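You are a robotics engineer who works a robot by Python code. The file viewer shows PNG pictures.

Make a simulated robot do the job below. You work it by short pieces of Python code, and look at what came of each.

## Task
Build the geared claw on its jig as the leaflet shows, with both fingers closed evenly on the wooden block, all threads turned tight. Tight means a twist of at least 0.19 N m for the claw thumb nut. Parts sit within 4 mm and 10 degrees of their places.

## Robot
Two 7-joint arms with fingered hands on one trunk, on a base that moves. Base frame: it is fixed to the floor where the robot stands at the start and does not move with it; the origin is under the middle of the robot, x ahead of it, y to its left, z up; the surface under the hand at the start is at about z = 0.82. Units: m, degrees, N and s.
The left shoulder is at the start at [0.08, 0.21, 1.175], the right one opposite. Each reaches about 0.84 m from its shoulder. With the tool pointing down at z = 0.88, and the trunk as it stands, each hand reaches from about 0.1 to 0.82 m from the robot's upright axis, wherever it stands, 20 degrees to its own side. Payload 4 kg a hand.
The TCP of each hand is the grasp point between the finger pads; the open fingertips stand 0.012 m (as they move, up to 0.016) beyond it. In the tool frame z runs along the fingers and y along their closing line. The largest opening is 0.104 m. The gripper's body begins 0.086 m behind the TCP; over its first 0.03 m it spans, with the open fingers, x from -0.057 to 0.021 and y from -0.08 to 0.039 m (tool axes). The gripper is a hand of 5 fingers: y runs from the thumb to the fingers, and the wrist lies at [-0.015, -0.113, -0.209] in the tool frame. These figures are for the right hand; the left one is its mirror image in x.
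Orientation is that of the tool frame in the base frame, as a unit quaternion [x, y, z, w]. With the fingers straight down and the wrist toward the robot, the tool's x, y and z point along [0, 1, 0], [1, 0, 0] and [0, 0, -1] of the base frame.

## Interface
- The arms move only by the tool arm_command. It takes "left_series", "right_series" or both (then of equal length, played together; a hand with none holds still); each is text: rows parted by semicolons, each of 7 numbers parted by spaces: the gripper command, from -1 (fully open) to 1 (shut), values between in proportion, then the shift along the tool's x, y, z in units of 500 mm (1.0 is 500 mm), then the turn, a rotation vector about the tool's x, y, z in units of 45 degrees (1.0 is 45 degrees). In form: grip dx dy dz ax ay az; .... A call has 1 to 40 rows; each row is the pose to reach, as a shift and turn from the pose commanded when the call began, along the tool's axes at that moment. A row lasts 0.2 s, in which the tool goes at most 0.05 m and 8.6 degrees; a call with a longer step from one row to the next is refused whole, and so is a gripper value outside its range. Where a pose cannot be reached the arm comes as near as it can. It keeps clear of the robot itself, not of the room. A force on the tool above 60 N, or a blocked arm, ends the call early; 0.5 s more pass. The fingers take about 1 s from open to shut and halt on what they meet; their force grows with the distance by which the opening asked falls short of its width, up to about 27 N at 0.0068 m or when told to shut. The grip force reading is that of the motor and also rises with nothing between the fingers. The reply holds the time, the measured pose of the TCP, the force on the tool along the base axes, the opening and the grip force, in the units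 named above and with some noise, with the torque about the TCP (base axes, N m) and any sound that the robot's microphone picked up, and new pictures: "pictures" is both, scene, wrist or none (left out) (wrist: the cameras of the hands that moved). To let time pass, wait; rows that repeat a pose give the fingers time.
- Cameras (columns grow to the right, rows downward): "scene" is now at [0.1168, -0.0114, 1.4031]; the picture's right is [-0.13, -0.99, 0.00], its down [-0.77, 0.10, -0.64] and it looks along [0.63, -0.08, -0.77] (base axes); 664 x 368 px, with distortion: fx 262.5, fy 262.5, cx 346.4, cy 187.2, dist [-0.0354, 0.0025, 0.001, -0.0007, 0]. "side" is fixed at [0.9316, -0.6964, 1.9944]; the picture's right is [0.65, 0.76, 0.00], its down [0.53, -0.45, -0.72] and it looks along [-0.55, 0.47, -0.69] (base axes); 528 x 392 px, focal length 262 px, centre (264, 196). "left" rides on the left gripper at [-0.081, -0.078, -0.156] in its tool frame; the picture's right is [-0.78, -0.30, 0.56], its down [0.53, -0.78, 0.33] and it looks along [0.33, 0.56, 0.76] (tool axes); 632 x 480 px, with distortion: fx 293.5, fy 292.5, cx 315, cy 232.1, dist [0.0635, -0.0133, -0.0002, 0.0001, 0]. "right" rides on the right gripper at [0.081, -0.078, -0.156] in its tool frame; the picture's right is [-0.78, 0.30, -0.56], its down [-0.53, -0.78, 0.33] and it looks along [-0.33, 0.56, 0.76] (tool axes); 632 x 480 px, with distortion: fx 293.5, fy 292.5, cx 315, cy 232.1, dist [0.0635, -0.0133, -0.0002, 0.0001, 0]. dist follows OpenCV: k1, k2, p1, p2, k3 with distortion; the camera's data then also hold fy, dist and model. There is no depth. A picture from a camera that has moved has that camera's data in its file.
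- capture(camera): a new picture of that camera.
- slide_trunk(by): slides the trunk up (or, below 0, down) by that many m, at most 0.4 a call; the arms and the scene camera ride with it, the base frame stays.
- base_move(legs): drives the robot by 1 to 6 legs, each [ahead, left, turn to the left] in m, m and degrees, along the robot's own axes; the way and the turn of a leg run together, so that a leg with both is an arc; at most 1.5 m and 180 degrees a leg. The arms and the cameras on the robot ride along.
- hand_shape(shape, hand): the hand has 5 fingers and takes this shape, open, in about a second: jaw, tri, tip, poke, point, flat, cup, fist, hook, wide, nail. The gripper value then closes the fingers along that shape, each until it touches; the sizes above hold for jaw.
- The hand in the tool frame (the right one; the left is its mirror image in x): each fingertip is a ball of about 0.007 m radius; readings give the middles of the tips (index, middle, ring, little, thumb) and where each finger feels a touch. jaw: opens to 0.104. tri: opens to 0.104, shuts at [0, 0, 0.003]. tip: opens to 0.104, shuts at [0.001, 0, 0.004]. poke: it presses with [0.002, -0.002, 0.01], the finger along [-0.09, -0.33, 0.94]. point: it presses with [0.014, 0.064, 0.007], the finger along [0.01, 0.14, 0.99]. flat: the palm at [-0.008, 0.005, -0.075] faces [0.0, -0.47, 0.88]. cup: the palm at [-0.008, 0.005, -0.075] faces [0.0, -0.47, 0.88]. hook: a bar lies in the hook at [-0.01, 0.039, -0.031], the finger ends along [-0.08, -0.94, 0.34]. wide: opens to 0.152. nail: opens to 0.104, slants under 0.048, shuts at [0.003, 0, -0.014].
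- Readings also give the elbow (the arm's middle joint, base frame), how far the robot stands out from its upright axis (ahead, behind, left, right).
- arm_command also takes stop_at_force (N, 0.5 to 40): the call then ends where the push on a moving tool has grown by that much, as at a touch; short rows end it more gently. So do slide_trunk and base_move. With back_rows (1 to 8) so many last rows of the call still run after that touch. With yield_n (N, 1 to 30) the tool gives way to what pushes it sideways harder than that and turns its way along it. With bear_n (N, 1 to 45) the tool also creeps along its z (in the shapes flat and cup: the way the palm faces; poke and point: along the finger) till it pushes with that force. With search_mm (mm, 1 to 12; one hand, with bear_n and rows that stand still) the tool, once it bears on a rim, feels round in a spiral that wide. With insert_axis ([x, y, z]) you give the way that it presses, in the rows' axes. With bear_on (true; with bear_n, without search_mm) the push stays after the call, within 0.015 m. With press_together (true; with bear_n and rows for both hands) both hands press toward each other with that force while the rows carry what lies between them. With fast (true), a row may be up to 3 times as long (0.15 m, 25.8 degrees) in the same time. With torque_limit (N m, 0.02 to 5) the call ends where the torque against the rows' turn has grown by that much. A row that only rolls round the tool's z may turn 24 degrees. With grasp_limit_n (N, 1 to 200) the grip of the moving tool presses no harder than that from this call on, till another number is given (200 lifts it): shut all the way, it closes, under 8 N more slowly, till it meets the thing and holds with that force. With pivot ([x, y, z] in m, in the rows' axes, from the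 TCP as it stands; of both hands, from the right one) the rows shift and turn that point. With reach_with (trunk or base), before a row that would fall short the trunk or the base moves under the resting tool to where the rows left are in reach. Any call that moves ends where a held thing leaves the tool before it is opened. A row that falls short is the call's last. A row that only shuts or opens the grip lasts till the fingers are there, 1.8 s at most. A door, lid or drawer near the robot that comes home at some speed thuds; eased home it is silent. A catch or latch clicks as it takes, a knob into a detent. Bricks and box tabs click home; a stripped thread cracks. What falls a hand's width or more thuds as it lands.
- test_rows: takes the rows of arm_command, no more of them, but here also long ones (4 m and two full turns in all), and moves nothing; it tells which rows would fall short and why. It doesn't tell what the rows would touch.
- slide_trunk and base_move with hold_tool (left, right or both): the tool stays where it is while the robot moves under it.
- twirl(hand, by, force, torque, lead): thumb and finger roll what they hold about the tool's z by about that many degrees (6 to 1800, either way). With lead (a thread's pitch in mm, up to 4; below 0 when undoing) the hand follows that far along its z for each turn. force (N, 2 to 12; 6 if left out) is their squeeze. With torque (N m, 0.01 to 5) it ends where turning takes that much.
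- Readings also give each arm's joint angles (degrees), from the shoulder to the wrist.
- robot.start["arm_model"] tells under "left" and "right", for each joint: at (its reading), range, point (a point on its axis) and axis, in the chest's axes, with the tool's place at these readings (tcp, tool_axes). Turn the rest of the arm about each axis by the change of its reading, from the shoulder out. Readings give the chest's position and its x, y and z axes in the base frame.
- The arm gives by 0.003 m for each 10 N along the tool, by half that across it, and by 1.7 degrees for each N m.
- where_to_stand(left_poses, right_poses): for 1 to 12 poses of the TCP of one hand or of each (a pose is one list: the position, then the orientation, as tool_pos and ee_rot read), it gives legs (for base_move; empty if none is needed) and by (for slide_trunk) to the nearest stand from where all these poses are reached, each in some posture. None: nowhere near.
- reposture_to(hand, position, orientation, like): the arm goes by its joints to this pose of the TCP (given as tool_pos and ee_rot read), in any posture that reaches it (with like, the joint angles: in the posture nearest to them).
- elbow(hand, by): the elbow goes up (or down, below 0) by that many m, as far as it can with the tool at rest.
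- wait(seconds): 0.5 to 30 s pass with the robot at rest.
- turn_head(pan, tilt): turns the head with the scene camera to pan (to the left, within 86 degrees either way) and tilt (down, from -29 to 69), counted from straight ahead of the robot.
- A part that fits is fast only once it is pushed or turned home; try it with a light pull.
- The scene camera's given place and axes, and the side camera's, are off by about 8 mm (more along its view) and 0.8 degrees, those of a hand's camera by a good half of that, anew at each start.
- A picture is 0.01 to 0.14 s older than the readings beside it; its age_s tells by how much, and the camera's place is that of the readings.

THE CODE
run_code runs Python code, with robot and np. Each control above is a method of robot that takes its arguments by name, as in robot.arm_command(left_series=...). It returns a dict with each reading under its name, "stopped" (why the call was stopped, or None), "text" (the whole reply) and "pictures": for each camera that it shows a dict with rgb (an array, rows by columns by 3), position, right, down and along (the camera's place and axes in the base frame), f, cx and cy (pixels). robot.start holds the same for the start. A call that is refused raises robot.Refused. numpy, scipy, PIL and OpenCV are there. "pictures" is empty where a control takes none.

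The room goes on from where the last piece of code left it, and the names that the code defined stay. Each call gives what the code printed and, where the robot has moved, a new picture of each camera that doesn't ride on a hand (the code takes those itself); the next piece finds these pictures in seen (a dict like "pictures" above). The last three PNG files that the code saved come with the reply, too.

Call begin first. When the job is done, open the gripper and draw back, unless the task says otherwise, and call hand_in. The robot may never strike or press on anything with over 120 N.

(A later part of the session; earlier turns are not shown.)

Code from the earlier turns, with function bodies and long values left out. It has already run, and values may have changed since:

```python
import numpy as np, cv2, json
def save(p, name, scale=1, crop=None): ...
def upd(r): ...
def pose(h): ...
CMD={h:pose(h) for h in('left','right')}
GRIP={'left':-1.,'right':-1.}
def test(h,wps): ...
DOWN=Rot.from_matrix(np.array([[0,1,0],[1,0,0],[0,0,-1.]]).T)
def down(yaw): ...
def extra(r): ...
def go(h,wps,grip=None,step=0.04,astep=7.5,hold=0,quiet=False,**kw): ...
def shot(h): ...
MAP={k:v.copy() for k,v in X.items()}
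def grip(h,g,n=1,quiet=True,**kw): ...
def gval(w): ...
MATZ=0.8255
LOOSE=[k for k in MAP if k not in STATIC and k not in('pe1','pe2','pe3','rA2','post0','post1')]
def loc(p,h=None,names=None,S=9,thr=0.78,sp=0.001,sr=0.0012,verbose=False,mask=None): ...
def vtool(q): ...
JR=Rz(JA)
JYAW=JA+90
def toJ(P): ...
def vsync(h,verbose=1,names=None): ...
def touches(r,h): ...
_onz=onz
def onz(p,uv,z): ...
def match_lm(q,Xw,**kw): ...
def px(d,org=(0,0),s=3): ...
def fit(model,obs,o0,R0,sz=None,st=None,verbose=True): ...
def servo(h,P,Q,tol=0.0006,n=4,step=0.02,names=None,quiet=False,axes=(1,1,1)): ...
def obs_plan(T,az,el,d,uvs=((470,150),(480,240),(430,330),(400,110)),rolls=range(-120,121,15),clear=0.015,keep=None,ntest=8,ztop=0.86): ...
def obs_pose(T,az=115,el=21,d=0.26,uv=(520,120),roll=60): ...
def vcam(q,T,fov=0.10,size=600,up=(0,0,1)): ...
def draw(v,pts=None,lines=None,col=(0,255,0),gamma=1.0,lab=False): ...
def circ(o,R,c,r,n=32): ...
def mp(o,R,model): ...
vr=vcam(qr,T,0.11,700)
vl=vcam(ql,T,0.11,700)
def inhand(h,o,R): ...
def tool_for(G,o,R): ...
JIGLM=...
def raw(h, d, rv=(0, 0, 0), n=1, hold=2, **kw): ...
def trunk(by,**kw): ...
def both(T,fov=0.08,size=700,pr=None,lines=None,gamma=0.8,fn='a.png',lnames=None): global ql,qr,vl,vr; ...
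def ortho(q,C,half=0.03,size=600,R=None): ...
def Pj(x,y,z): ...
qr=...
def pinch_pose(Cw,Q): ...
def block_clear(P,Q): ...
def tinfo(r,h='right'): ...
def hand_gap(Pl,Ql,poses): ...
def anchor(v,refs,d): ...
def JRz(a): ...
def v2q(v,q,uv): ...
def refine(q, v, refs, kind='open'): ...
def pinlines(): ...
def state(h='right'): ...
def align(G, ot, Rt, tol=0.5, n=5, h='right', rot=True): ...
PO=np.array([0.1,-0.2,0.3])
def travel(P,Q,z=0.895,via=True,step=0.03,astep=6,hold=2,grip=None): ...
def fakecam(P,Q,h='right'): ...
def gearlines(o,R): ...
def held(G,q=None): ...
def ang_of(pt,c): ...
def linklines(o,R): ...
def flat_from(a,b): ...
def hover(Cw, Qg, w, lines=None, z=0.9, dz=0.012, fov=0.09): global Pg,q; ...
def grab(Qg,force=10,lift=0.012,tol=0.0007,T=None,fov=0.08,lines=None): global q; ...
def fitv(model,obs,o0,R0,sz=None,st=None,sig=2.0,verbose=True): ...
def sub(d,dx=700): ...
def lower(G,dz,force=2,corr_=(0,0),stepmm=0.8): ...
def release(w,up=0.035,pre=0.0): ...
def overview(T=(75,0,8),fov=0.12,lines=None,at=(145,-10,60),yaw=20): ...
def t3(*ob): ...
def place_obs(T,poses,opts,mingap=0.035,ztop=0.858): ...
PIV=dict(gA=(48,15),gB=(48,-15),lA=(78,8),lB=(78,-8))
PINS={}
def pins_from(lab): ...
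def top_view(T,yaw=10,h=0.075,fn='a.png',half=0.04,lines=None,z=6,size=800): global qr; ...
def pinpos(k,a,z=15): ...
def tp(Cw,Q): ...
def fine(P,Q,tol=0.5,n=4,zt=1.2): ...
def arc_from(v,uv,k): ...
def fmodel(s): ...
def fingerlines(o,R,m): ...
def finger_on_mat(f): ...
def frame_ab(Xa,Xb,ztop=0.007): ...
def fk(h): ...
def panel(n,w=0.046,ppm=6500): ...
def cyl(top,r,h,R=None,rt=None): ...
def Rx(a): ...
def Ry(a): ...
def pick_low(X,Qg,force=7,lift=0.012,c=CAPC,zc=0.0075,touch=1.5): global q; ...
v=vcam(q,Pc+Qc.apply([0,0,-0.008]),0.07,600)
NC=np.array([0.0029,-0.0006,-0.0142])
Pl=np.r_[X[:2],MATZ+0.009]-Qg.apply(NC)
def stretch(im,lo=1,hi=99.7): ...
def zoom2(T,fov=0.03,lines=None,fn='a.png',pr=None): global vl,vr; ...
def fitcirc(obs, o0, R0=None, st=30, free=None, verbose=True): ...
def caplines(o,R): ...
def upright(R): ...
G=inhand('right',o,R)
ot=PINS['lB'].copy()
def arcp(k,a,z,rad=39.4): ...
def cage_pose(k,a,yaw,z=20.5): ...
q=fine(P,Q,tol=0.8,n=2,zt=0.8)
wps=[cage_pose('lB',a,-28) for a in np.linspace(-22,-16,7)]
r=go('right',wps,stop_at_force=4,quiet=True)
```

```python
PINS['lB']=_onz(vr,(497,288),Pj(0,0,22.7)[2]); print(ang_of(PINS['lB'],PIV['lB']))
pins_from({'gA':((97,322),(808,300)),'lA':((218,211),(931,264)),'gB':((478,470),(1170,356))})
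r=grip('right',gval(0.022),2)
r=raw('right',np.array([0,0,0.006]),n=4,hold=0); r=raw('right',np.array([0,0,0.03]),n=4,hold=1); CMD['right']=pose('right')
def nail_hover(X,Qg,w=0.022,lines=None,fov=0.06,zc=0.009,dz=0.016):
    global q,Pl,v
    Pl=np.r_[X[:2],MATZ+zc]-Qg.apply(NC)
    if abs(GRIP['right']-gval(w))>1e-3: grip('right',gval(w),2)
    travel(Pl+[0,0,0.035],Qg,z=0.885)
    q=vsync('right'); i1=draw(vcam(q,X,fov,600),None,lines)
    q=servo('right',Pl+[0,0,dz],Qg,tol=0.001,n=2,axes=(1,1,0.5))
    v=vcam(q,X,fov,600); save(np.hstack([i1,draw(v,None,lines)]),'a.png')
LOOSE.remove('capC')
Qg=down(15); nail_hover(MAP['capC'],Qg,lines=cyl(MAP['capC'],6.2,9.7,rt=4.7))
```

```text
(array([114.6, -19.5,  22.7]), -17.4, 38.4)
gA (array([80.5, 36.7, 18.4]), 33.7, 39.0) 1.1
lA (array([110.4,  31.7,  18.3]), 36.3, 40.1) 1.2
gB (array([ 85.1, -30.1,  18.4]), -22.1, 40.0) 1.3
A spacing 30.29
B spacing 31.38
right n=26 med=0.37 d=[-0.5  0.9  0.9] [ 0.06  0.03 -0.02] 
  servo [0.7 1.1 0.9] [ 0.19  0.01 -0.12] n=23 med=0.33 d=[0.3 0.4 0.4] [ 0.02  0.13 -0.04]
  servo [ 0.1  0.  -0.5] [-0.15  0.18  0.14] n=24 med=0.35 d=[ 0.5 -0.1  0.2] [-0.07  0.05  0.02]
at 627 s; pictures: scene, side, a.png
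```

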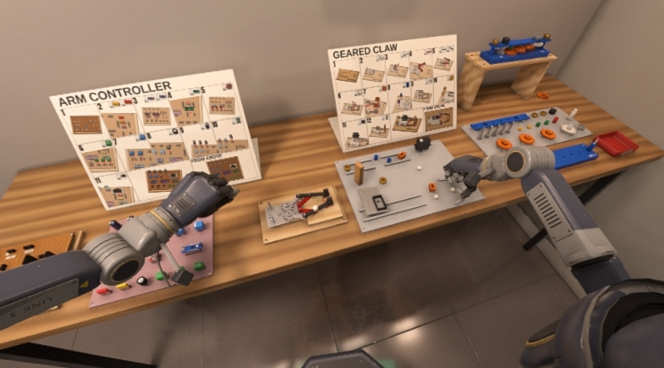

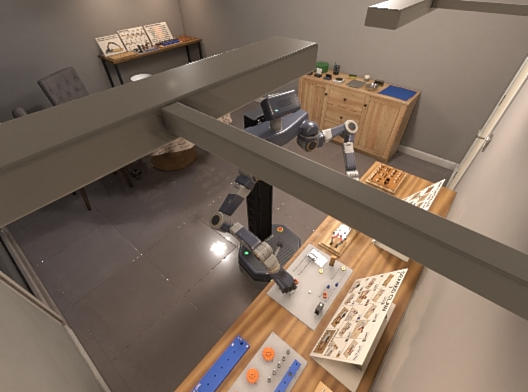

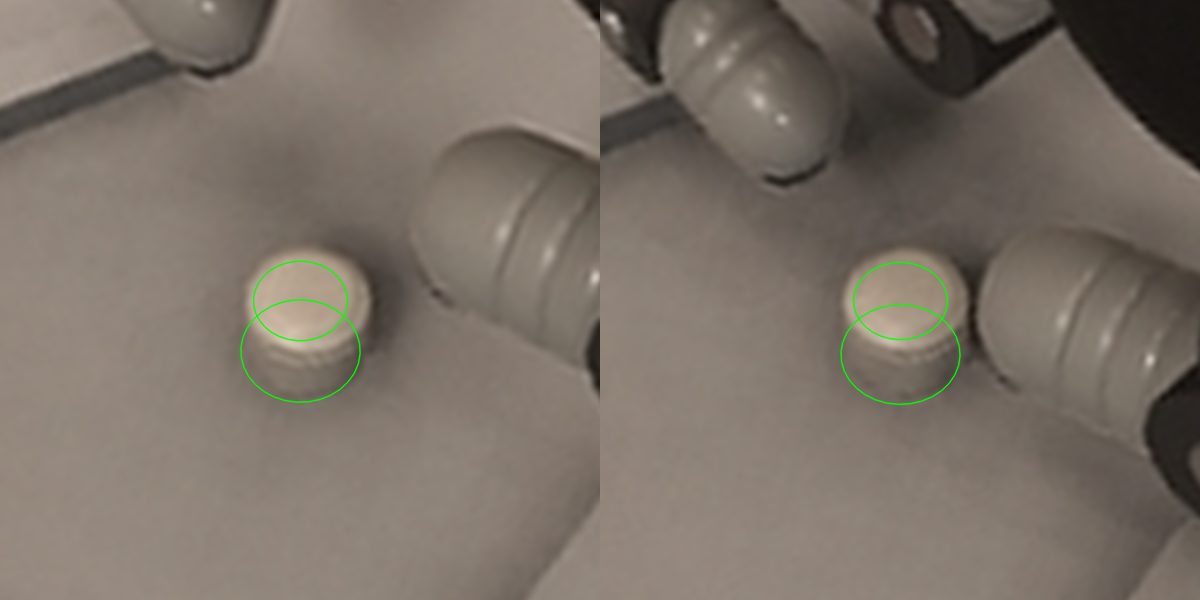

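```python
X=_onz(v,(305,295),0.8357); print(X,toJ(X))
def nail_pick(X,Qg,force=5,zc=0.009,lift=0.012,fov=0.04,nrow=6):
    global q,Pl
    Pl=np.r_[X[:2],MATZ+zc]-Qg.apply(NC)
    q=servo('right',Pl+[0,0,0.003],Qg,tol=0.0007,n=3,axes=(1,1,0.4),step=0.004,quiet=True)
    r=upd(robot.arm_command(right_series='; '.join(['%.5f 0 0 0 0 0 0'%GRIP['right']]*nrow),bear_n=3)); print(r['right_force'],tinfo(r))
    q=vsync('right',verbose=0); e=Qg.inv().apply(CMD['right'][0]-Pl)*1000; print('off(tool)',np.round(e,1))
    i0=draw(vcam(q,X-[0,0,0.003],fov*1.3,460))
    if e[2]<1.0 or abs(e[0])>1.3:
        print('NOT DOWN / OFF'); save(i0,'a.png'); return False
    r=upd(robot.arm_command(right_series='; '.join(['1 0 0 0 0 0 0']*4),bear_n=2,grasp_limit_n=force)); GRIP['right']=1; print(tinfo(r))
    q=vsync('right',verbose=0); i1=draw(vcam(q,X-[0,0,0.003],fov,460))
    r=raw('right',np.array([0,0,lift]),n=3); print(tinfo(r),r['stopped'])
    q=vsync('right',verbose=0); i2=draw(vcam(q,X+[0,0,lift-0.003],fov,460)); save(np.hstack([i0,i1,i2]),'a.png')
    return r['stopped'] is None
ok=nail_pick(X,Qg)
```

```text
[ 0.5292 -0.2337  0.8357] [503.1895 -53.2047  -6.    ]
[-0.2, 0.3, 3.6] open 21.3 gf 0.0 tips [[1.6, 18.2, -13.4], [-8.7, -4.5, -47.6], [2.9, -19.0, -15.0]] touch ['right_touch: [-, -, -, -, [0.001, -0.0344, -0.0111]]']
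off(tool) [-0.1  0.4 -1.2]
NOT DOWN / OFF
at 631 s; pictures: scene, side, a.png
```

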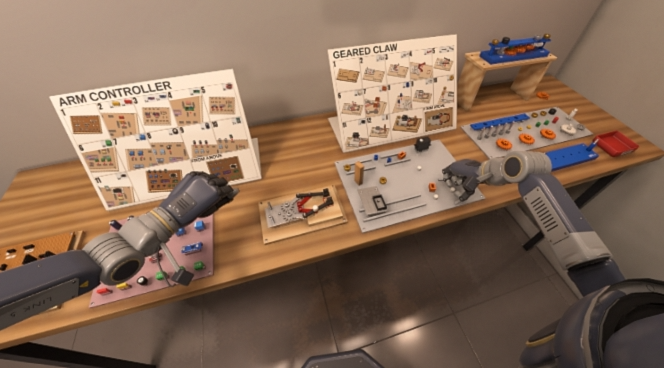

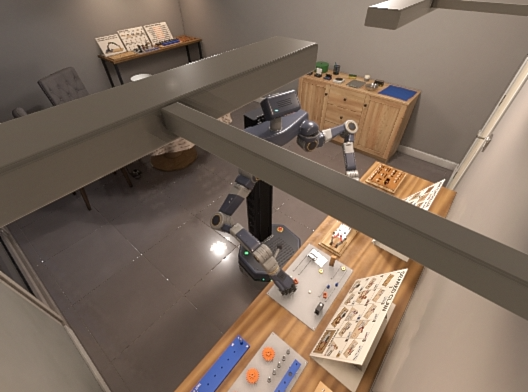

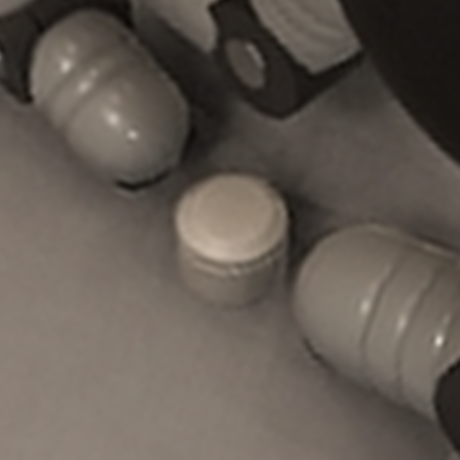

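```python
r=raw('right',np.array([0,0,0.025]),n=4,hold=1); CMD['right']=pose('right')
for y in (85,70,-80):
    Qg=down(y); Pl=np.r_[X[:2],MATZ+0.009]-Qg.apply(NC); print(y,test('right',[(Pl+[0,0,0.025],Qg),(Pl,Qg)])[:200])
```

```text
85 every row is in reach
right fingertips at the last pose, as now bent (base frame): [[0.532, -0.214, 0.834], [0.541, -0.237, 0.868], [0.556, -0.242, 0.876], [0.568, -0.244, 0.883], [0.528, -0.251, 0.83
70 every row is in reach
right fingertips at the last pose, as now bent (base frame): [[0.536, -0.216, 0.834], [0.539, -0.24, 0.868], [0.553, -0.248, 0.876], [0.564, -0.253, 0.883], [0.523, -0.25, 0.835]
-80 every row is in reach
right fingertips at the last pose, as now bent (base frame): [[0.532, -0.251, 0.834], [0.517, -0.232, 0.867], [0.501, -0.232, 0.875], [0.489, -0.233, 0.882], [0.526, -0.215, 0.83
at 632 s; pictures: scene, side
```

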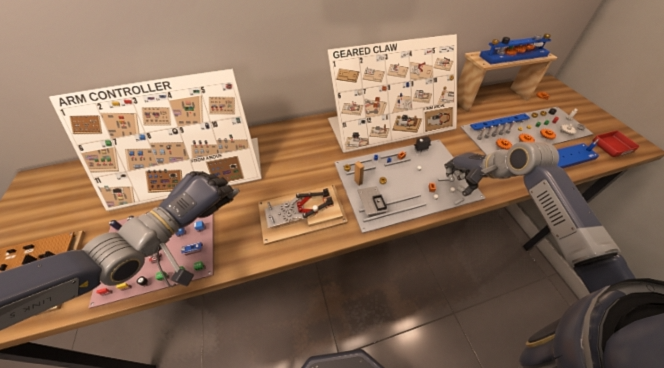

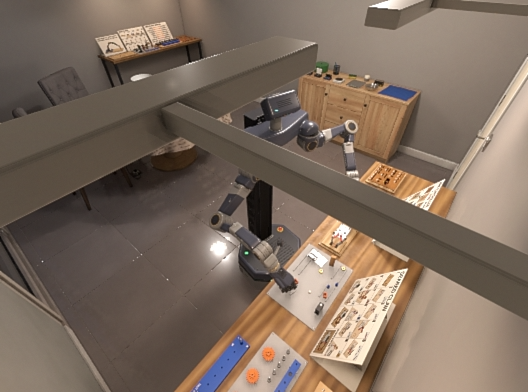

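```python
Qg=down(85); Pl=np.r_[X[:2],MATZ+0.009]-Qg.apply(NC)
go('right',[(Pl+[0,0,0.028],Qg)],hold=2,quiet=True,astep=6)
q=vsync('right')
q=servo('right',Pl+[0,0,0.016],Qg,tol=0.001,n=2,axes=(1,1,0.5))
v=vcam(q,X,0.06,600)
save(np.hstack([draw(vcam(q,X,0.16,600)),draw(v,None,cyl(X,6.2,10.2,rt=4.7))]),'a.png')
```

```text
right n=6 med=0.18 d=[-0.   0.7 -0. ] [-0.    0.   -0.03] 
  servo [-0.3  0.2 -0.6] [-0.27  0.07  0.21] n=6 med=0.16 d=[-0.2  0.4  0. ] [ 0.05  0.05 -0.04]
at 636 s; pictures: scene, side, a.png
```

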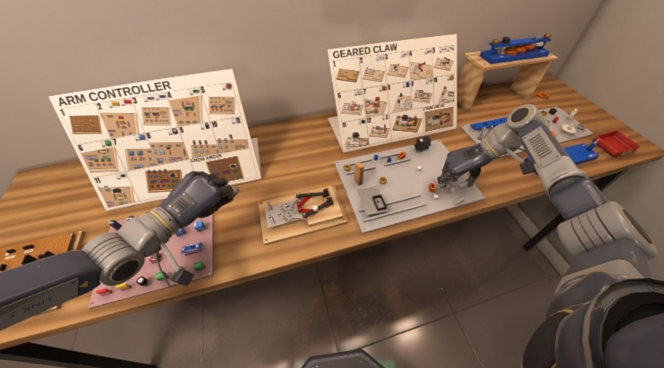

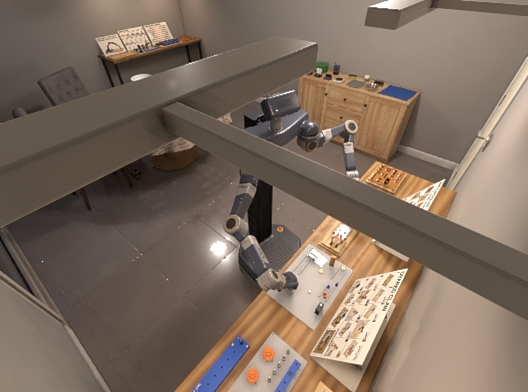

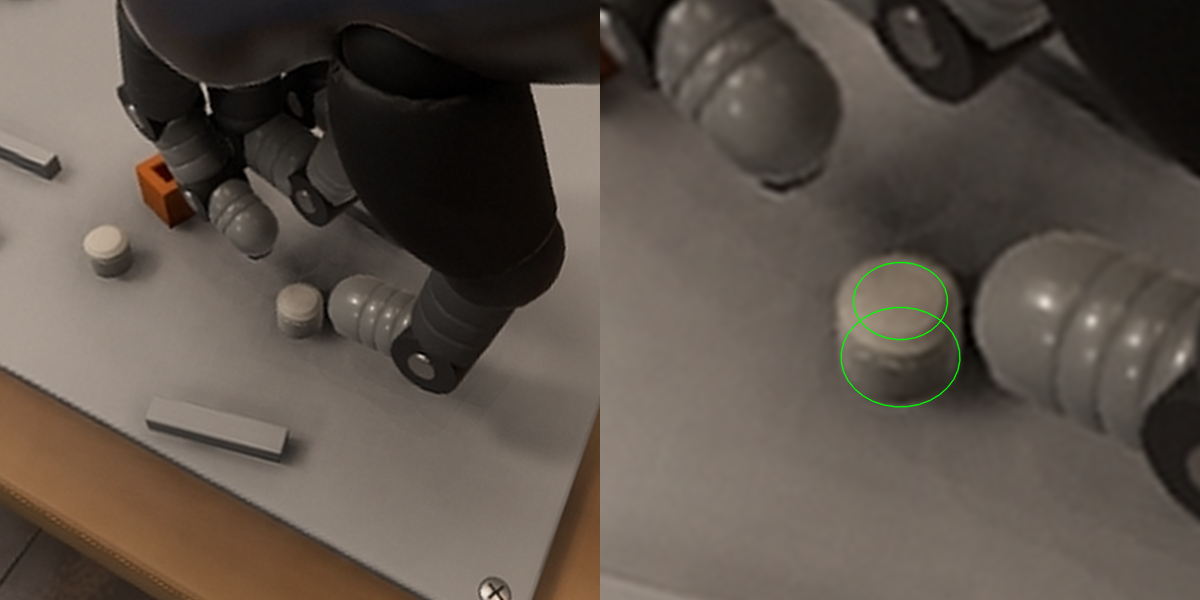

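```python
X=_onz(v,(298,299),0.8357)
ok=nail_pick(X,Qg)
if ok:
    import shutil; shutil.copy('a.png','b.png')
    Gc0=(np.array([0.003,-0.002,-0.008]),DOWN.inv())
    Q=down(JYAW+13); P=np.r_[PINS['gB'][:2],Pj(0,0,28)[2]]-Q.apply(Gc0[0])
    print('gap',hand_gap(*pose('left'),[(P,Q)]))
    r=travel(P,Q,z=0.885); print(tinfo(r))
    both(Pj(85,-30,26),0.05); CMD['right']=vtool(qr); zoom2(np.r_[PINS['gB'][:2],Pj(0,0,27)[2]],0.032)
```

```text
[0.8, -0.3, 3.2] open 22.3 gf 0.1 tips [[3.5, 17.5, -13.4], [-8.7, -4.5, -47.6], [2.9, -19.6, -14.9]] touch ['right_touch: [[0.0056, 0.0144, -0.0069], -, -, -, -]']
off(tool) [-0.1  0.7  2.5]
open 9.5 gf 4.9 tips [[4.0, 10.3, -13.7], [-8.5, -3.4, -51.5], [3.0, -13.2, -15.8]] touch ['right_touch: [[0.005, 0.0069, -0.0119], -, -, -, [0.0031, -0.007, -0.0147]]']
open 6.8 gf 3.6 tips [[3.8, 10.1, -12.9], [-8.7, -2.6, -55.9], [3.4, -12.8, -15.2]] touch ['right_touch: [[0.0036, 0.0044, -0.0142], -, -, -, [0.0025, -0.0066, -0.0152]]'] None
gap 0.07908900905441549
open 7.2 gf 3.0 tips [[3.4, 9.2, -13.8], [-9.3, -2.0, -53.8], [3.4, -12.8, -15.2]] touch ['right_touch: [[0.0044, 0.0048, -0.0133], -, -, -, [0.0027, -0.0063, -0.0152]]']
right n=9 med=0.36 d=[ 0.9  1.4 -0.8] [ 0.17 -0.1  -0.01] 
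left n=4 med=0.18 d=[0.3 0.  0.3] [0.   0.02 0.  ] 
tool J [ 88.  -25.3  19.5]
at 648 s; pictures: scene, side, b.png, a.png
```

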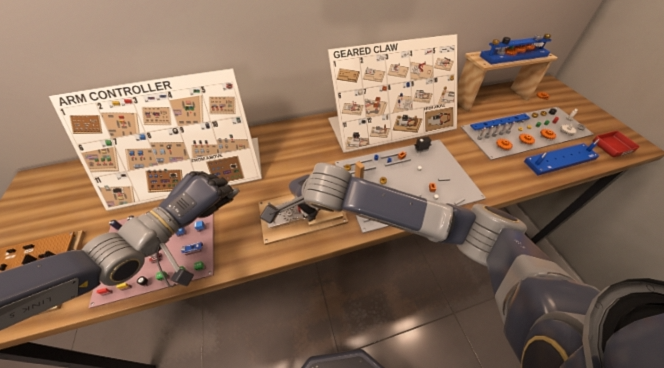

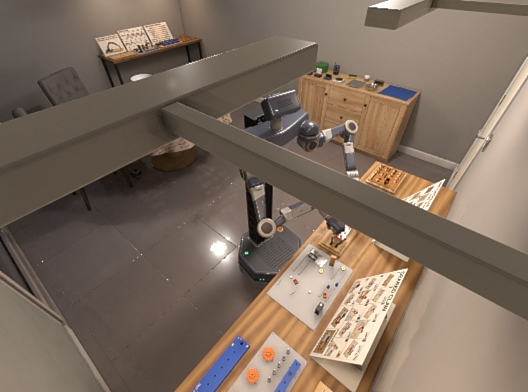

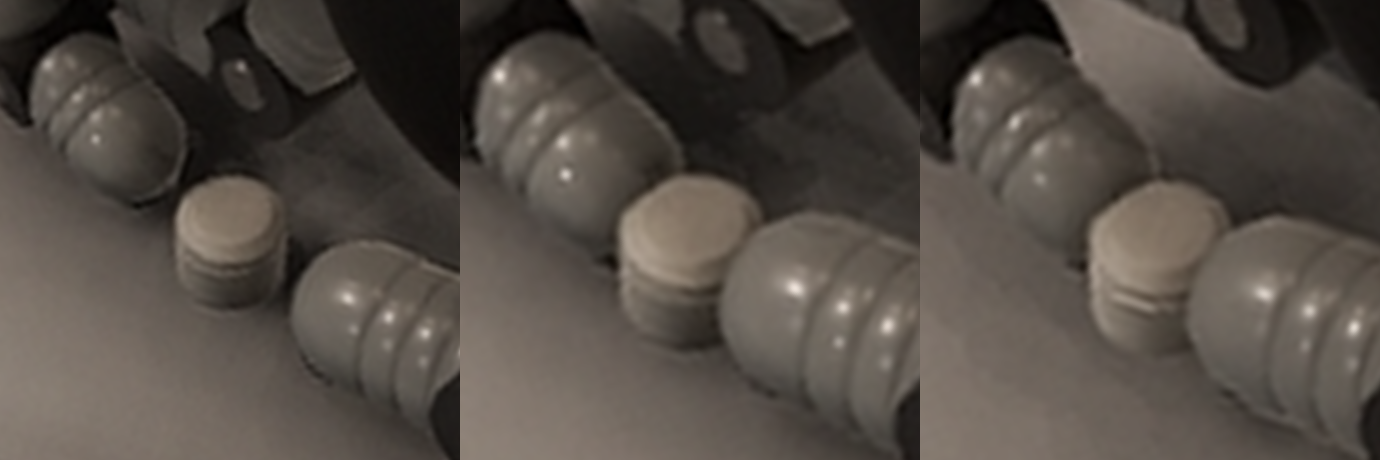

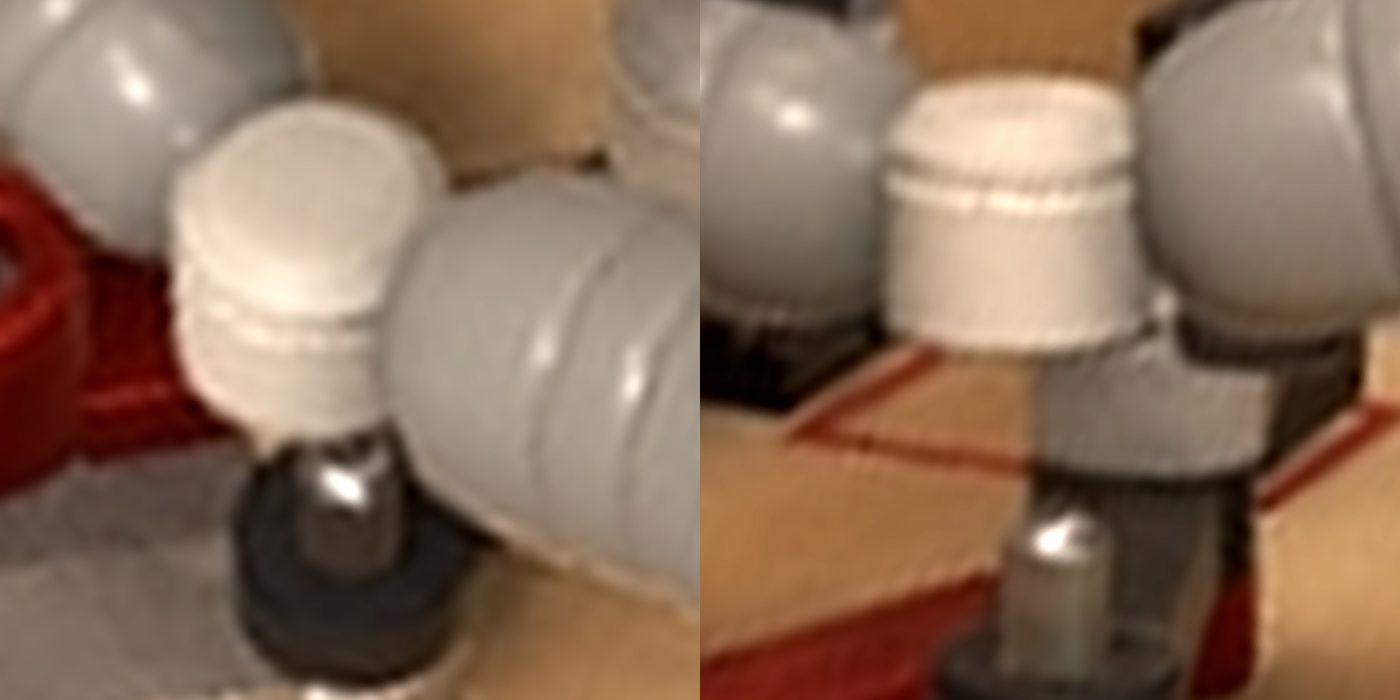

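```python
CTOP,CSH,CGR,CBOT=(4.5,10.5),(6,8.9),(6,6.8),(6,0)
o0=held(Gc0)[0]
o,R=fitcirc([(vr,CTOP,[(215,215),(245,135),(320,103),(390,135),(418,190),(360,255),(295,262)]),(vr,CGR,[(195,285),(250,330),(340,343)]),(vr,CBOT,[(180,350),(215,415),(290,440),(370,428)]),(vr,CSH,[(170,205),(447,190)]),
 (vl,CTOP,[(230,90),(320,75),(410,88)]),(vl,CGR,[(195,185),(310,205),(425,192)]),(vl,CBOT,[(185,322),(230,347),(320,355),(410,343),(455,315)])],o0)
pins_from({'gB':((352,470),(1058,526))})
zoom2(np.r_[PINS['gB'][:2],Pj(0,0,27)[2]],0.032,caplines(o,R)+[circ(PINS['gB'],JR,(0,0,-1),2.25)],fn='b.png')
def cap_on(k,o,R,force=2.5):
    global G,ot
    G=inhand('right',o,R); ot=PINS[k].copy(); ot[2]=Pj(0,0,21)[2]
    Rt=upright(R); 
    if np.degrees((Rt*R.inv()).magnitude())<2.5: Rt=R
    q,e=align(G,ot,Rt,tol=0.5,n=4)
    if np.hypot(*e[:2])>0.5: q,e=align(G,ot,Rt,tol=0.55,n=8,rot=False)
    if np.hypot(*e[:2])<0.65: r,t=lower(G,9.5,force=force,stepmm=0.5)
    else: print('NOT LOWERED')
    both(ot,0.03); CMD['right']=vtool(qr); zoom2(np.r_[ot[:2],Pj(0,0,15)[2]],0.045,caplines(np.r_[ot[:2],Pj(0,0,12.3)[2]],JR))
cap_on('gB',o,R)
```

```text
P [ 83.4 -29.4  28.7] axis lean X,Y [2.5 1.9] sd [0.1 0.1 0.1] [0.8 0.8] res [2, -8, 4, -2, 1, 0, 0, -5, -3, 0, -1, 5, 0, -2, 5, 0, -3, 1, -1, -2, 1, 0, 4, 1, 1, -1, 4]
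gB (array([ 84.6, -30.9,  18.7]), -23.5, 39.9) 2.3
A spacing 30.29
B spacing 32.14
  align [-1.2  1.4  7.7] [-1.9  2.5  0. ] 9
  align [-1.4 -0.4 -0.1] [-0.   0.2 -0.4] 9
  align [-0.5  0.6  0.6] [-0.   0.3 -0.4] 9
  align [ 0.3 -0.1  0.9] [-0.   0.3 -0.4] 9
stop F(jig) [-0.6 -0.4  1.2] part at [ 84.4 -32.1  17.2] open 7.6 gf 3.6 tips [[4.6, 9.2, -14.3], [-9.3, -2.0, -53.8], [3.4, -12.8, -15.2]] touch ['right_touch: [[0.0043, 0.0047, -0.0151], -, -, -, [0.0039, -0.007, -0.016]]'] []
right n=9 med=0.43 d=[-0.3  0.8 -1.6] [ 0.12 -0.05  0.03] 
left n=6 med=0.13 d=[ 0.4 -0.   0.2] [0.01 0.03 0.01] 
tool J [ 89.5 -27.7   8.4]
at 653 s; pictures: scene, side, b.png, a.png
```

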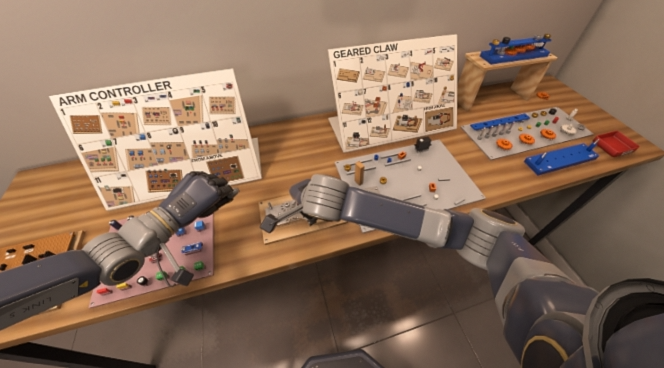

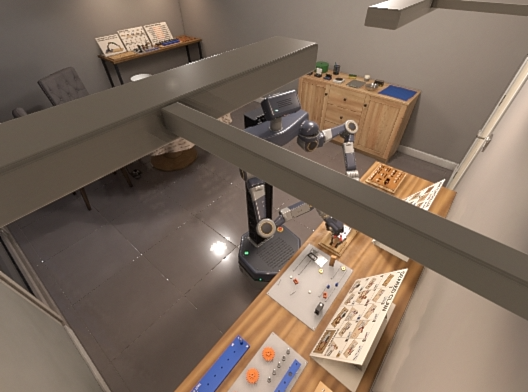

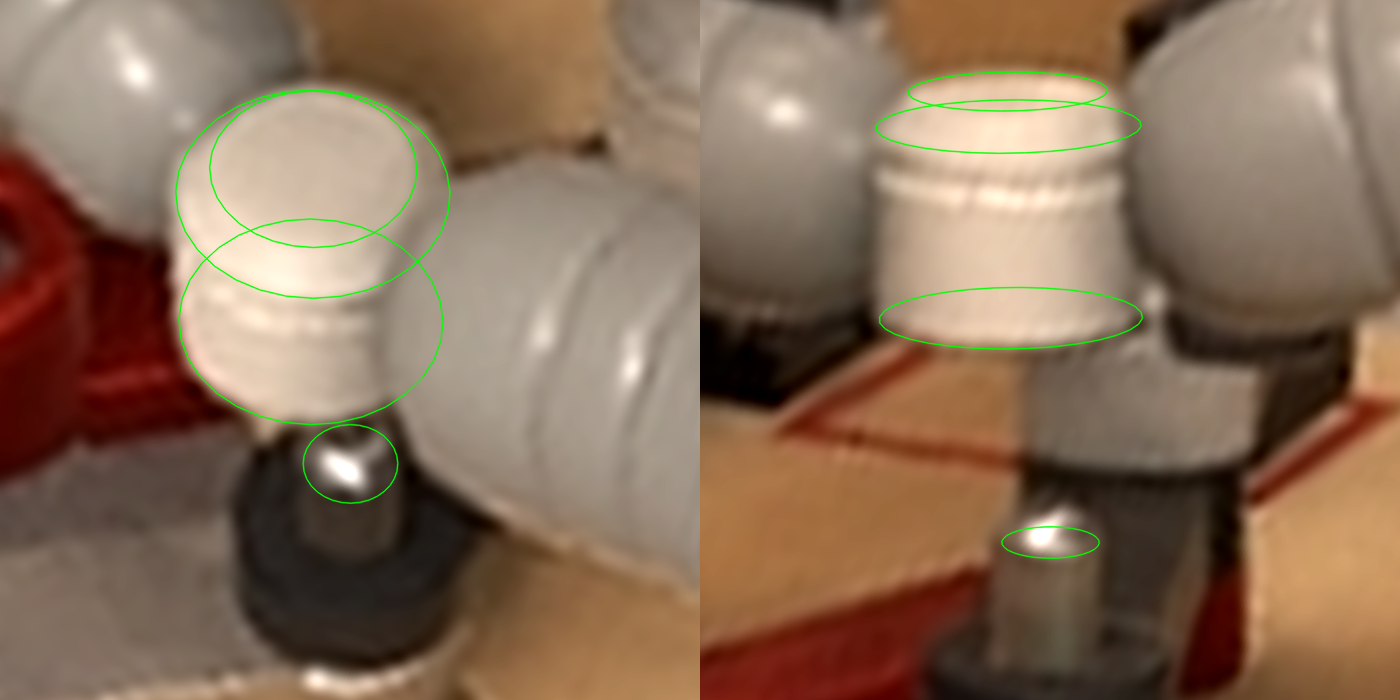

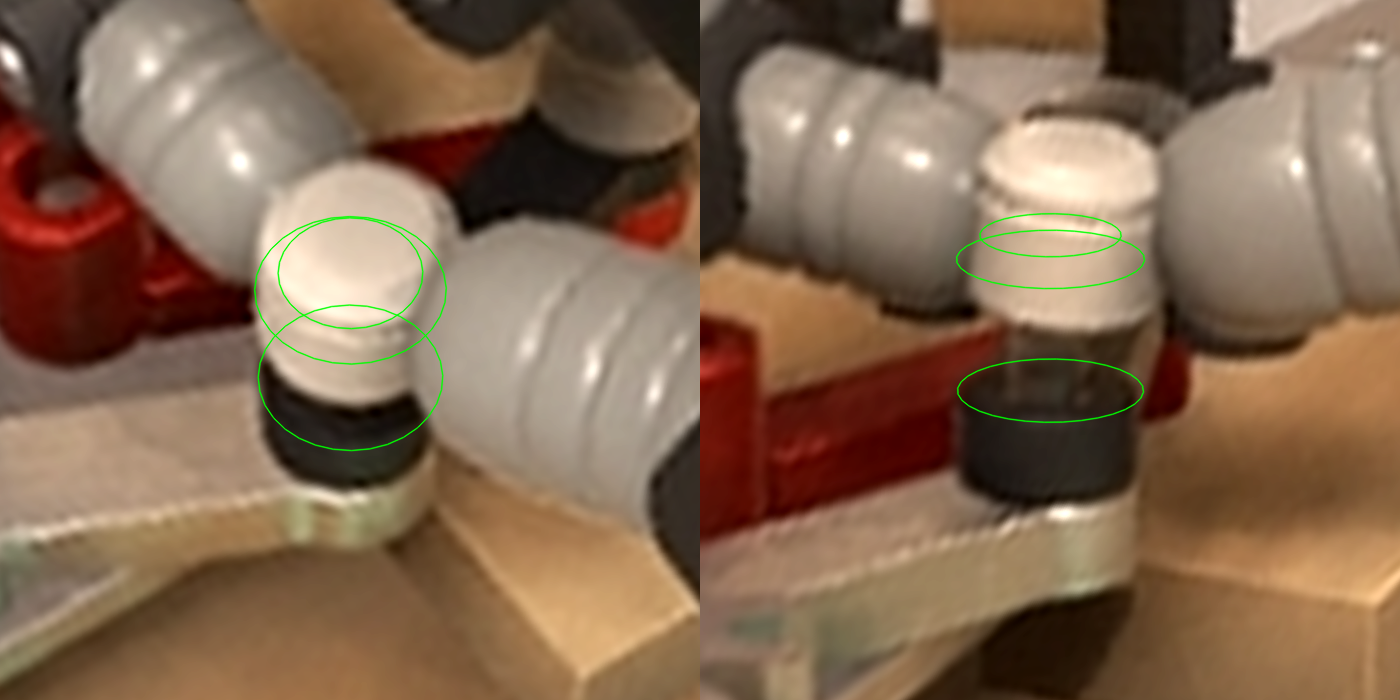

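```python
def sink(G,ot,z1,force=2.5,step=2.0,gain=0.7,nmax=12):
    # lower in short steps, correcting sideways by the camera after each
    for i in range(nmax):
        q,(Pv,Qv)=state(); CMD['right']=(Pv,Qv); oc=Pv+Qv.apply(G[0]); t=toJ(oc)-PO; e=JR.inv().apply(ot-oc)*1000
        print('  sink',np.round(-e[:2],1),round(t[2],1),end=' ')
        if t[2]<z1+0.4: print('done'); return True
        dz=min(step,t[2]-z1+0.3)
        r=raw('right',JR.apply([e[0]*gain,e[1]*gain,-dz])/1000,n=max(2,int(np.ceil(dz/0.5))),hold=1,stop_at_force=force)
        print(np.round(JR.inv().apply(r['right_force']),1),[x for x in extra(r) if 'heard' in x])
        if r['stopped']:
            q,(Pv,Qv)=state(); CMD['right']=(Pv,Qv); oc=Pv+Qv.apply(G[0]); print('  STOP at',np.round(JR.inv().apply(oc-ot)*1000,1)[:2],round((toJ(oc)-PO)[2],1),r['stopped'][:60]); return False
ot2=ot.copy(); ot2[2]=Pj(0,0,19.3)[2]
q,e=align(G,ot2,held(G)[1],tol=0.5,n=6,rot=False)
sink(G,ot,12.0)
both(ot,0.03); CMD['right']=vtool(qr); zoom2(np.r_[ot[:2],Pj(0,0,15)[2]],0.045,caplines(np.r_[ot[:2],Pj(0,0,12.3)[2]],JR))
```

```text
align [-0.1 -1.2 -2. ] [-0. -0. -0.] 9
  align [ 0.2 -0.5 -1.5] [0. 0. 0.] 9
  align [ 1.6 -0.3  0.3] [0.  0.1 0.1] 9
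  align [-0.7  0.2 -0.5] [0. 0. 0.] 9
  align [-0.4 -0.6  0.5] [0. 0. 0.] 9
  align [-0.5 -0.4  0. ] [ 0.1 -0.   0.1] 9
  align [ 0.8 -0.1  0.3] [0.1 0.  0.1] 9
  sink [ 0.8 -0.1] 19.6 [ 0.4 -0.3  1.7] []
  sink [-0.2  0.7] 17.3 [ 0.2 -1.3  0.8] []
  sink [0.2 0.8] 14.9 [1.  0.6 0. ] []
  sink [0.  0.3] 13.5 [1.1 0.2 1.4] []
  sink [-0.2 -0.2] 12.2 done
right n=9 med=0.47 d=[ 0.3 -0.1 -1.6] [ 0.12 -0.07  0.04] 
left n=7 med=0.09 d=[ 0.4 -0.   0.3] [0.   0.02 0.01] 
tool J [ 89.4 -26.6   3.3]
at 662 s; pictures: scene, side, a.png
```

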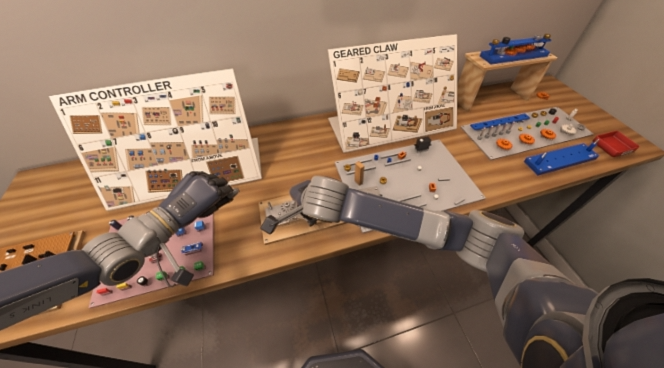

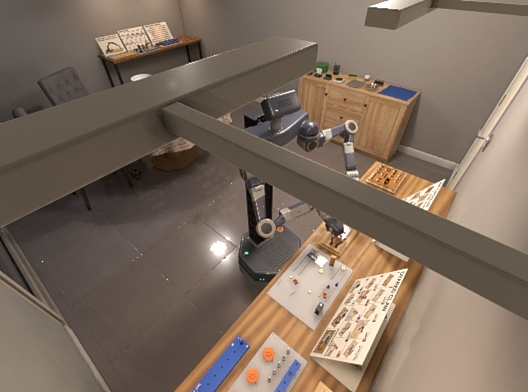

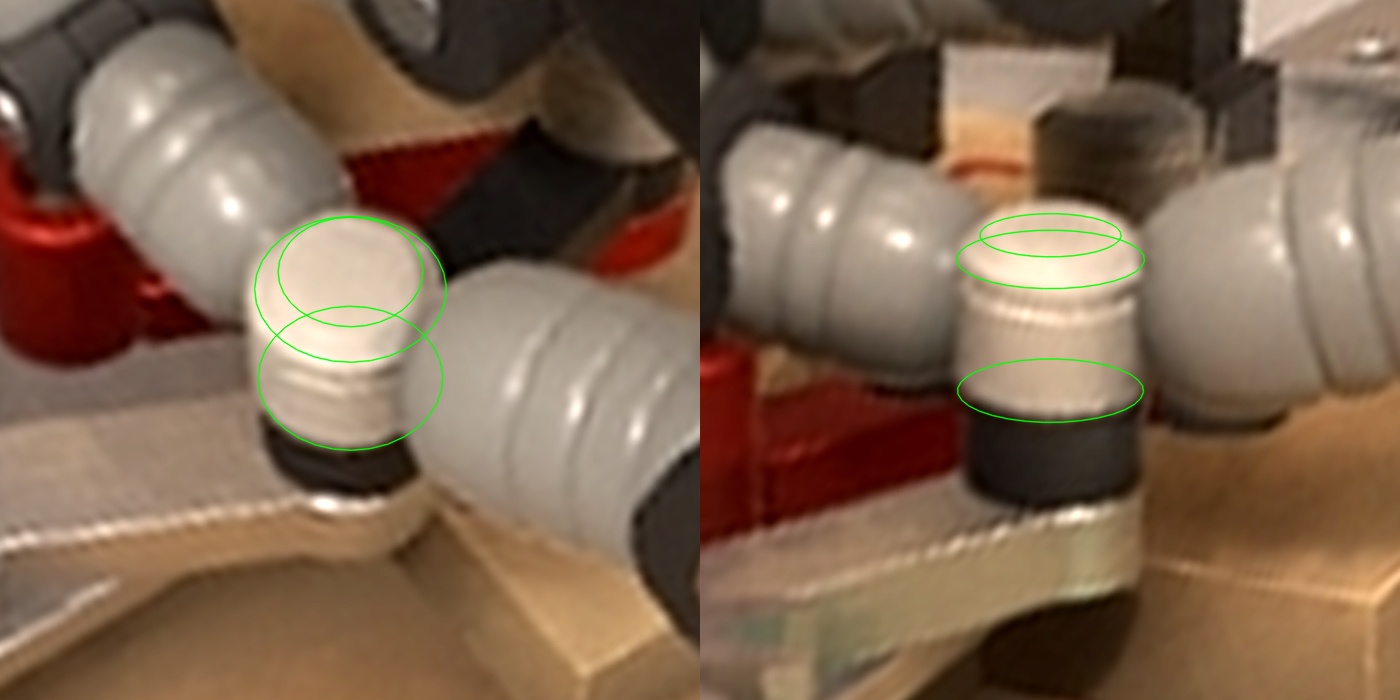

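```python
def heard(r): return [x for x in extra(r) if 'heard' in x]
def press_cap(c,yaw=13,f2=10,first=True):
    global q
    Q=down(JYAW+yaw); PN=np.array([0.0032,-0.0008,-0.007])
    if first:
        r=grip('right',gval(0.020),2)
        r=raw('right',np.array([0,0,0.017]),n=6,hold=0); 
        r=grip('right',1,2,grasp_limit_n=12)
    capc=np.r_[c[:2],Pj(0,0,22.7)[2]]; P=capc+[0,0,0.0025]-Q.apply(PN)
    q=fine(P,Q,tol=0.7,n=4)
    for f_ in (3,f2):
        r=raw('right',np.array([0,0,-0.009]),n=18,hold=0,stop_at_force=f_); print(r['stopped'] and 'stop',r['right_force'],heard(r),tinfo(r))
        q,(Pv,Qv)=state(); CMD['right']=(Pv,Qv); print(np.round(toJ(Pv+Qv.apply(PN))-PO,1))
        if heard(r): break
    both(c,0.03); zoom2(np.r_[c[:2],Pj(0,0,13)[2]],0.06,caplines(np.r_[c[:2],Pj(0,0,12.3)[2]],JR),fn='b.png')
    r=raw('right',np.array([0,0,0.008]),n=4,hold=0); r=raw('right',np.array([0,0,0.025]),n=3,hold=1); CMD['right']=pose('right')
    both(Pj(95,0,10),0.13)
press_cap(ot)
```

```text
fine [ 0.2 -0.5  0.3] 3
stop [0.0, -0.6, -0.6] [] open 0.1 gf 12.5 tips [[4.6, 2.4, -14.6], [-8.1, -2.2, -59.0], [2.4, -7.0, -15.6]] touch []
[ 84.1 -31.   20.6]
stop [0.0, 0.5, 2.0] ['heard: snap'] open 0.1 gf 5.8 tips [[5.0, 3.4, -13.6], [-8.3, -3.4, -52.6], [2.8, -8.8, -14.9]] touch []
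[ 84.  -30.5  20.3]
right n=10 med=0.44 d=[-0.3  0.1 -0.2] [ 0.18 -0.04  0.04] 
left n=4 med=0.21 d=[ 0.4 -0.1  0.2] [0.   0.02 0.  ] 
tool J [ 87.  -29.1  13.6]
right n=9 med=0.35 d=[ 0.5  0.2 -0.6] [ 0.06 -0.09 -0.  ] 
left n=6 med=0.47 d=[-1.7  0.6  1.4] [0.07 0.06 0.01] 
tool J [ 86.9 -29.3  45.3]
at 678 s; pictures: scene, side, b.png, a.png
```

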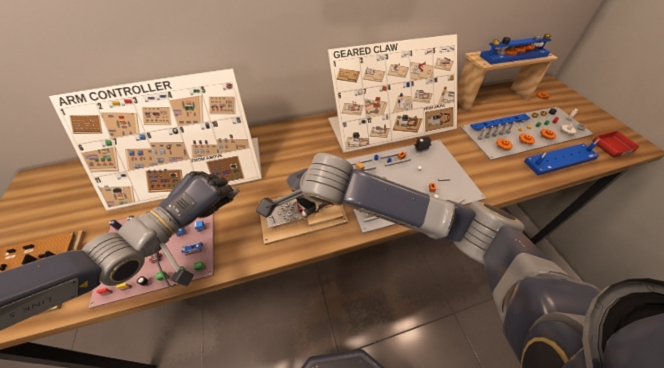

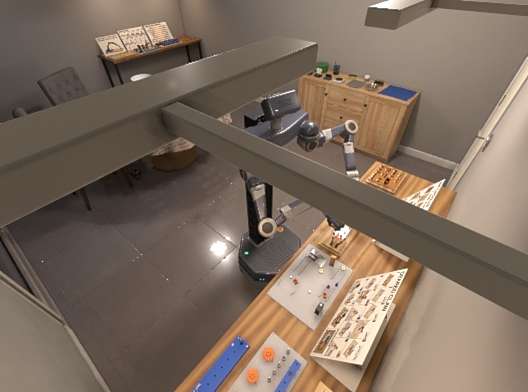

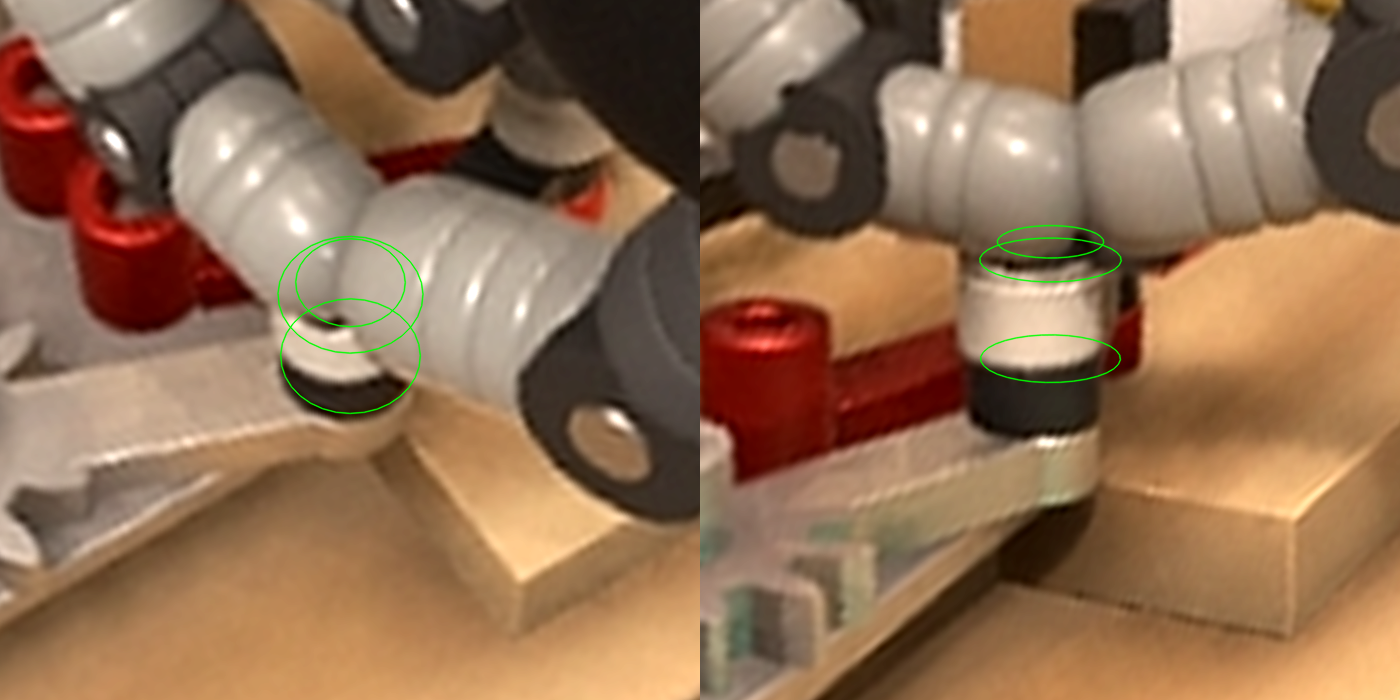

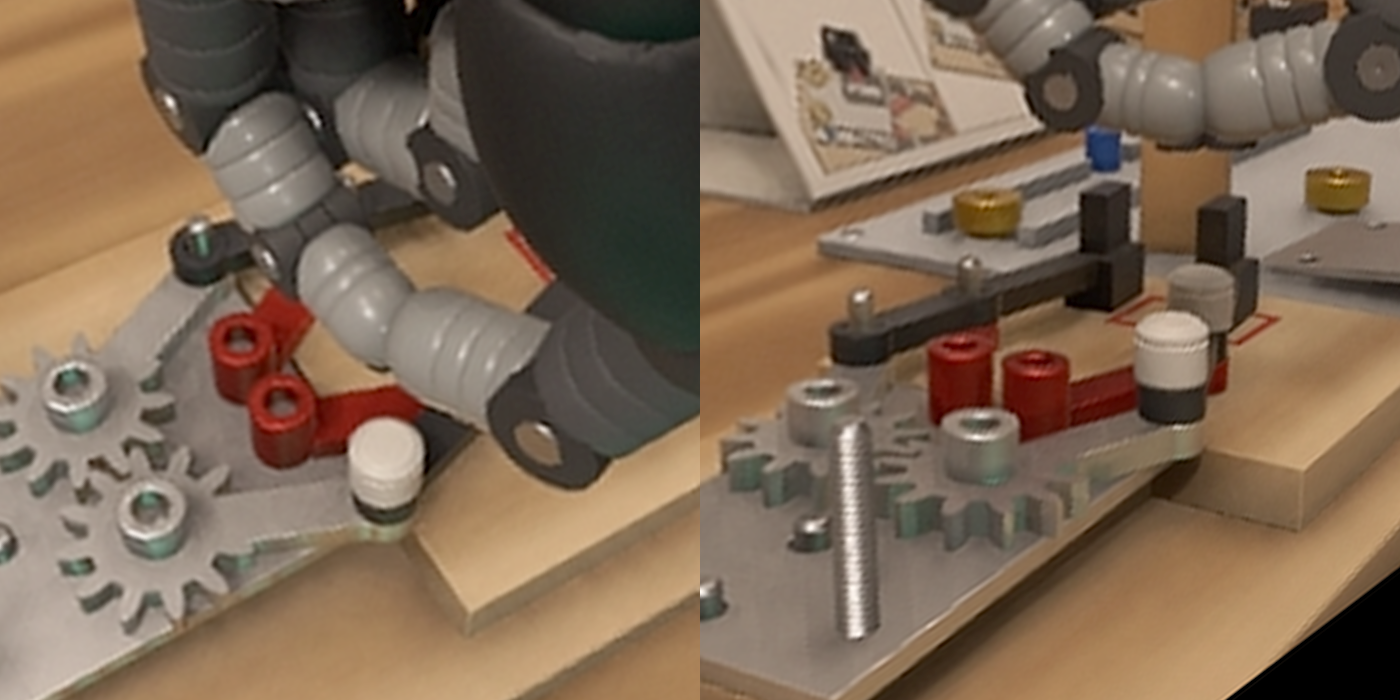

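```python
_both=both
LFIX={}
def left_loc(names=None):
    p=shot('left'); key=tuple(np.round(p['position'],4))
    q_=loc(p,names=names or JIGLM)
    LFIX.setdefault(key,[]).append((len(q_['ms']),q_['d']))
    return q_
print(pose('left'),shot('left')['position'],shot('left')['position'])
LOOSE.remove('capB')
Qg=down(95); nail_hover(MAP['capB'],Qg,lines=cyl(MAP['capB'],6.2,9.7,rt=4.7))
save(draw(vcam(q,MAP['capB'],0.16,600)),'b.png')
```

```text
(array([0.519 , 0.3457, 0.9409]), Rotation.from_matrix(array([[ 0.596 ,  0.2571,  0.7607],
                            [ 0.6385, -0.7263, -0.2547],
                            [ 0.487 ,  0.6375, -0.597 ]]))) [0.3309 0.389  0.9442] [0.3309 0.389  0.9442]
right n=2 med=0.18 d=[-0.3  0.2 -0.7] [-0.08 -0.03  0.03] 
  servo [-0.2  2.   0.2] [0.09 0.1  0.01] n=1 med=0.20 d=[-0.5 -0.1 -0.6] [-0.02  0.01  0.01]
  servo [-0.7 -0.6  0.8] [0.09 0.21 0.02] n=1 med=0.27 d=[ 0.7 -0.6 -0.5] [-0.02 -0.   -0.02]
at 686 s; pictures: scene, side, a.png, b.png
```

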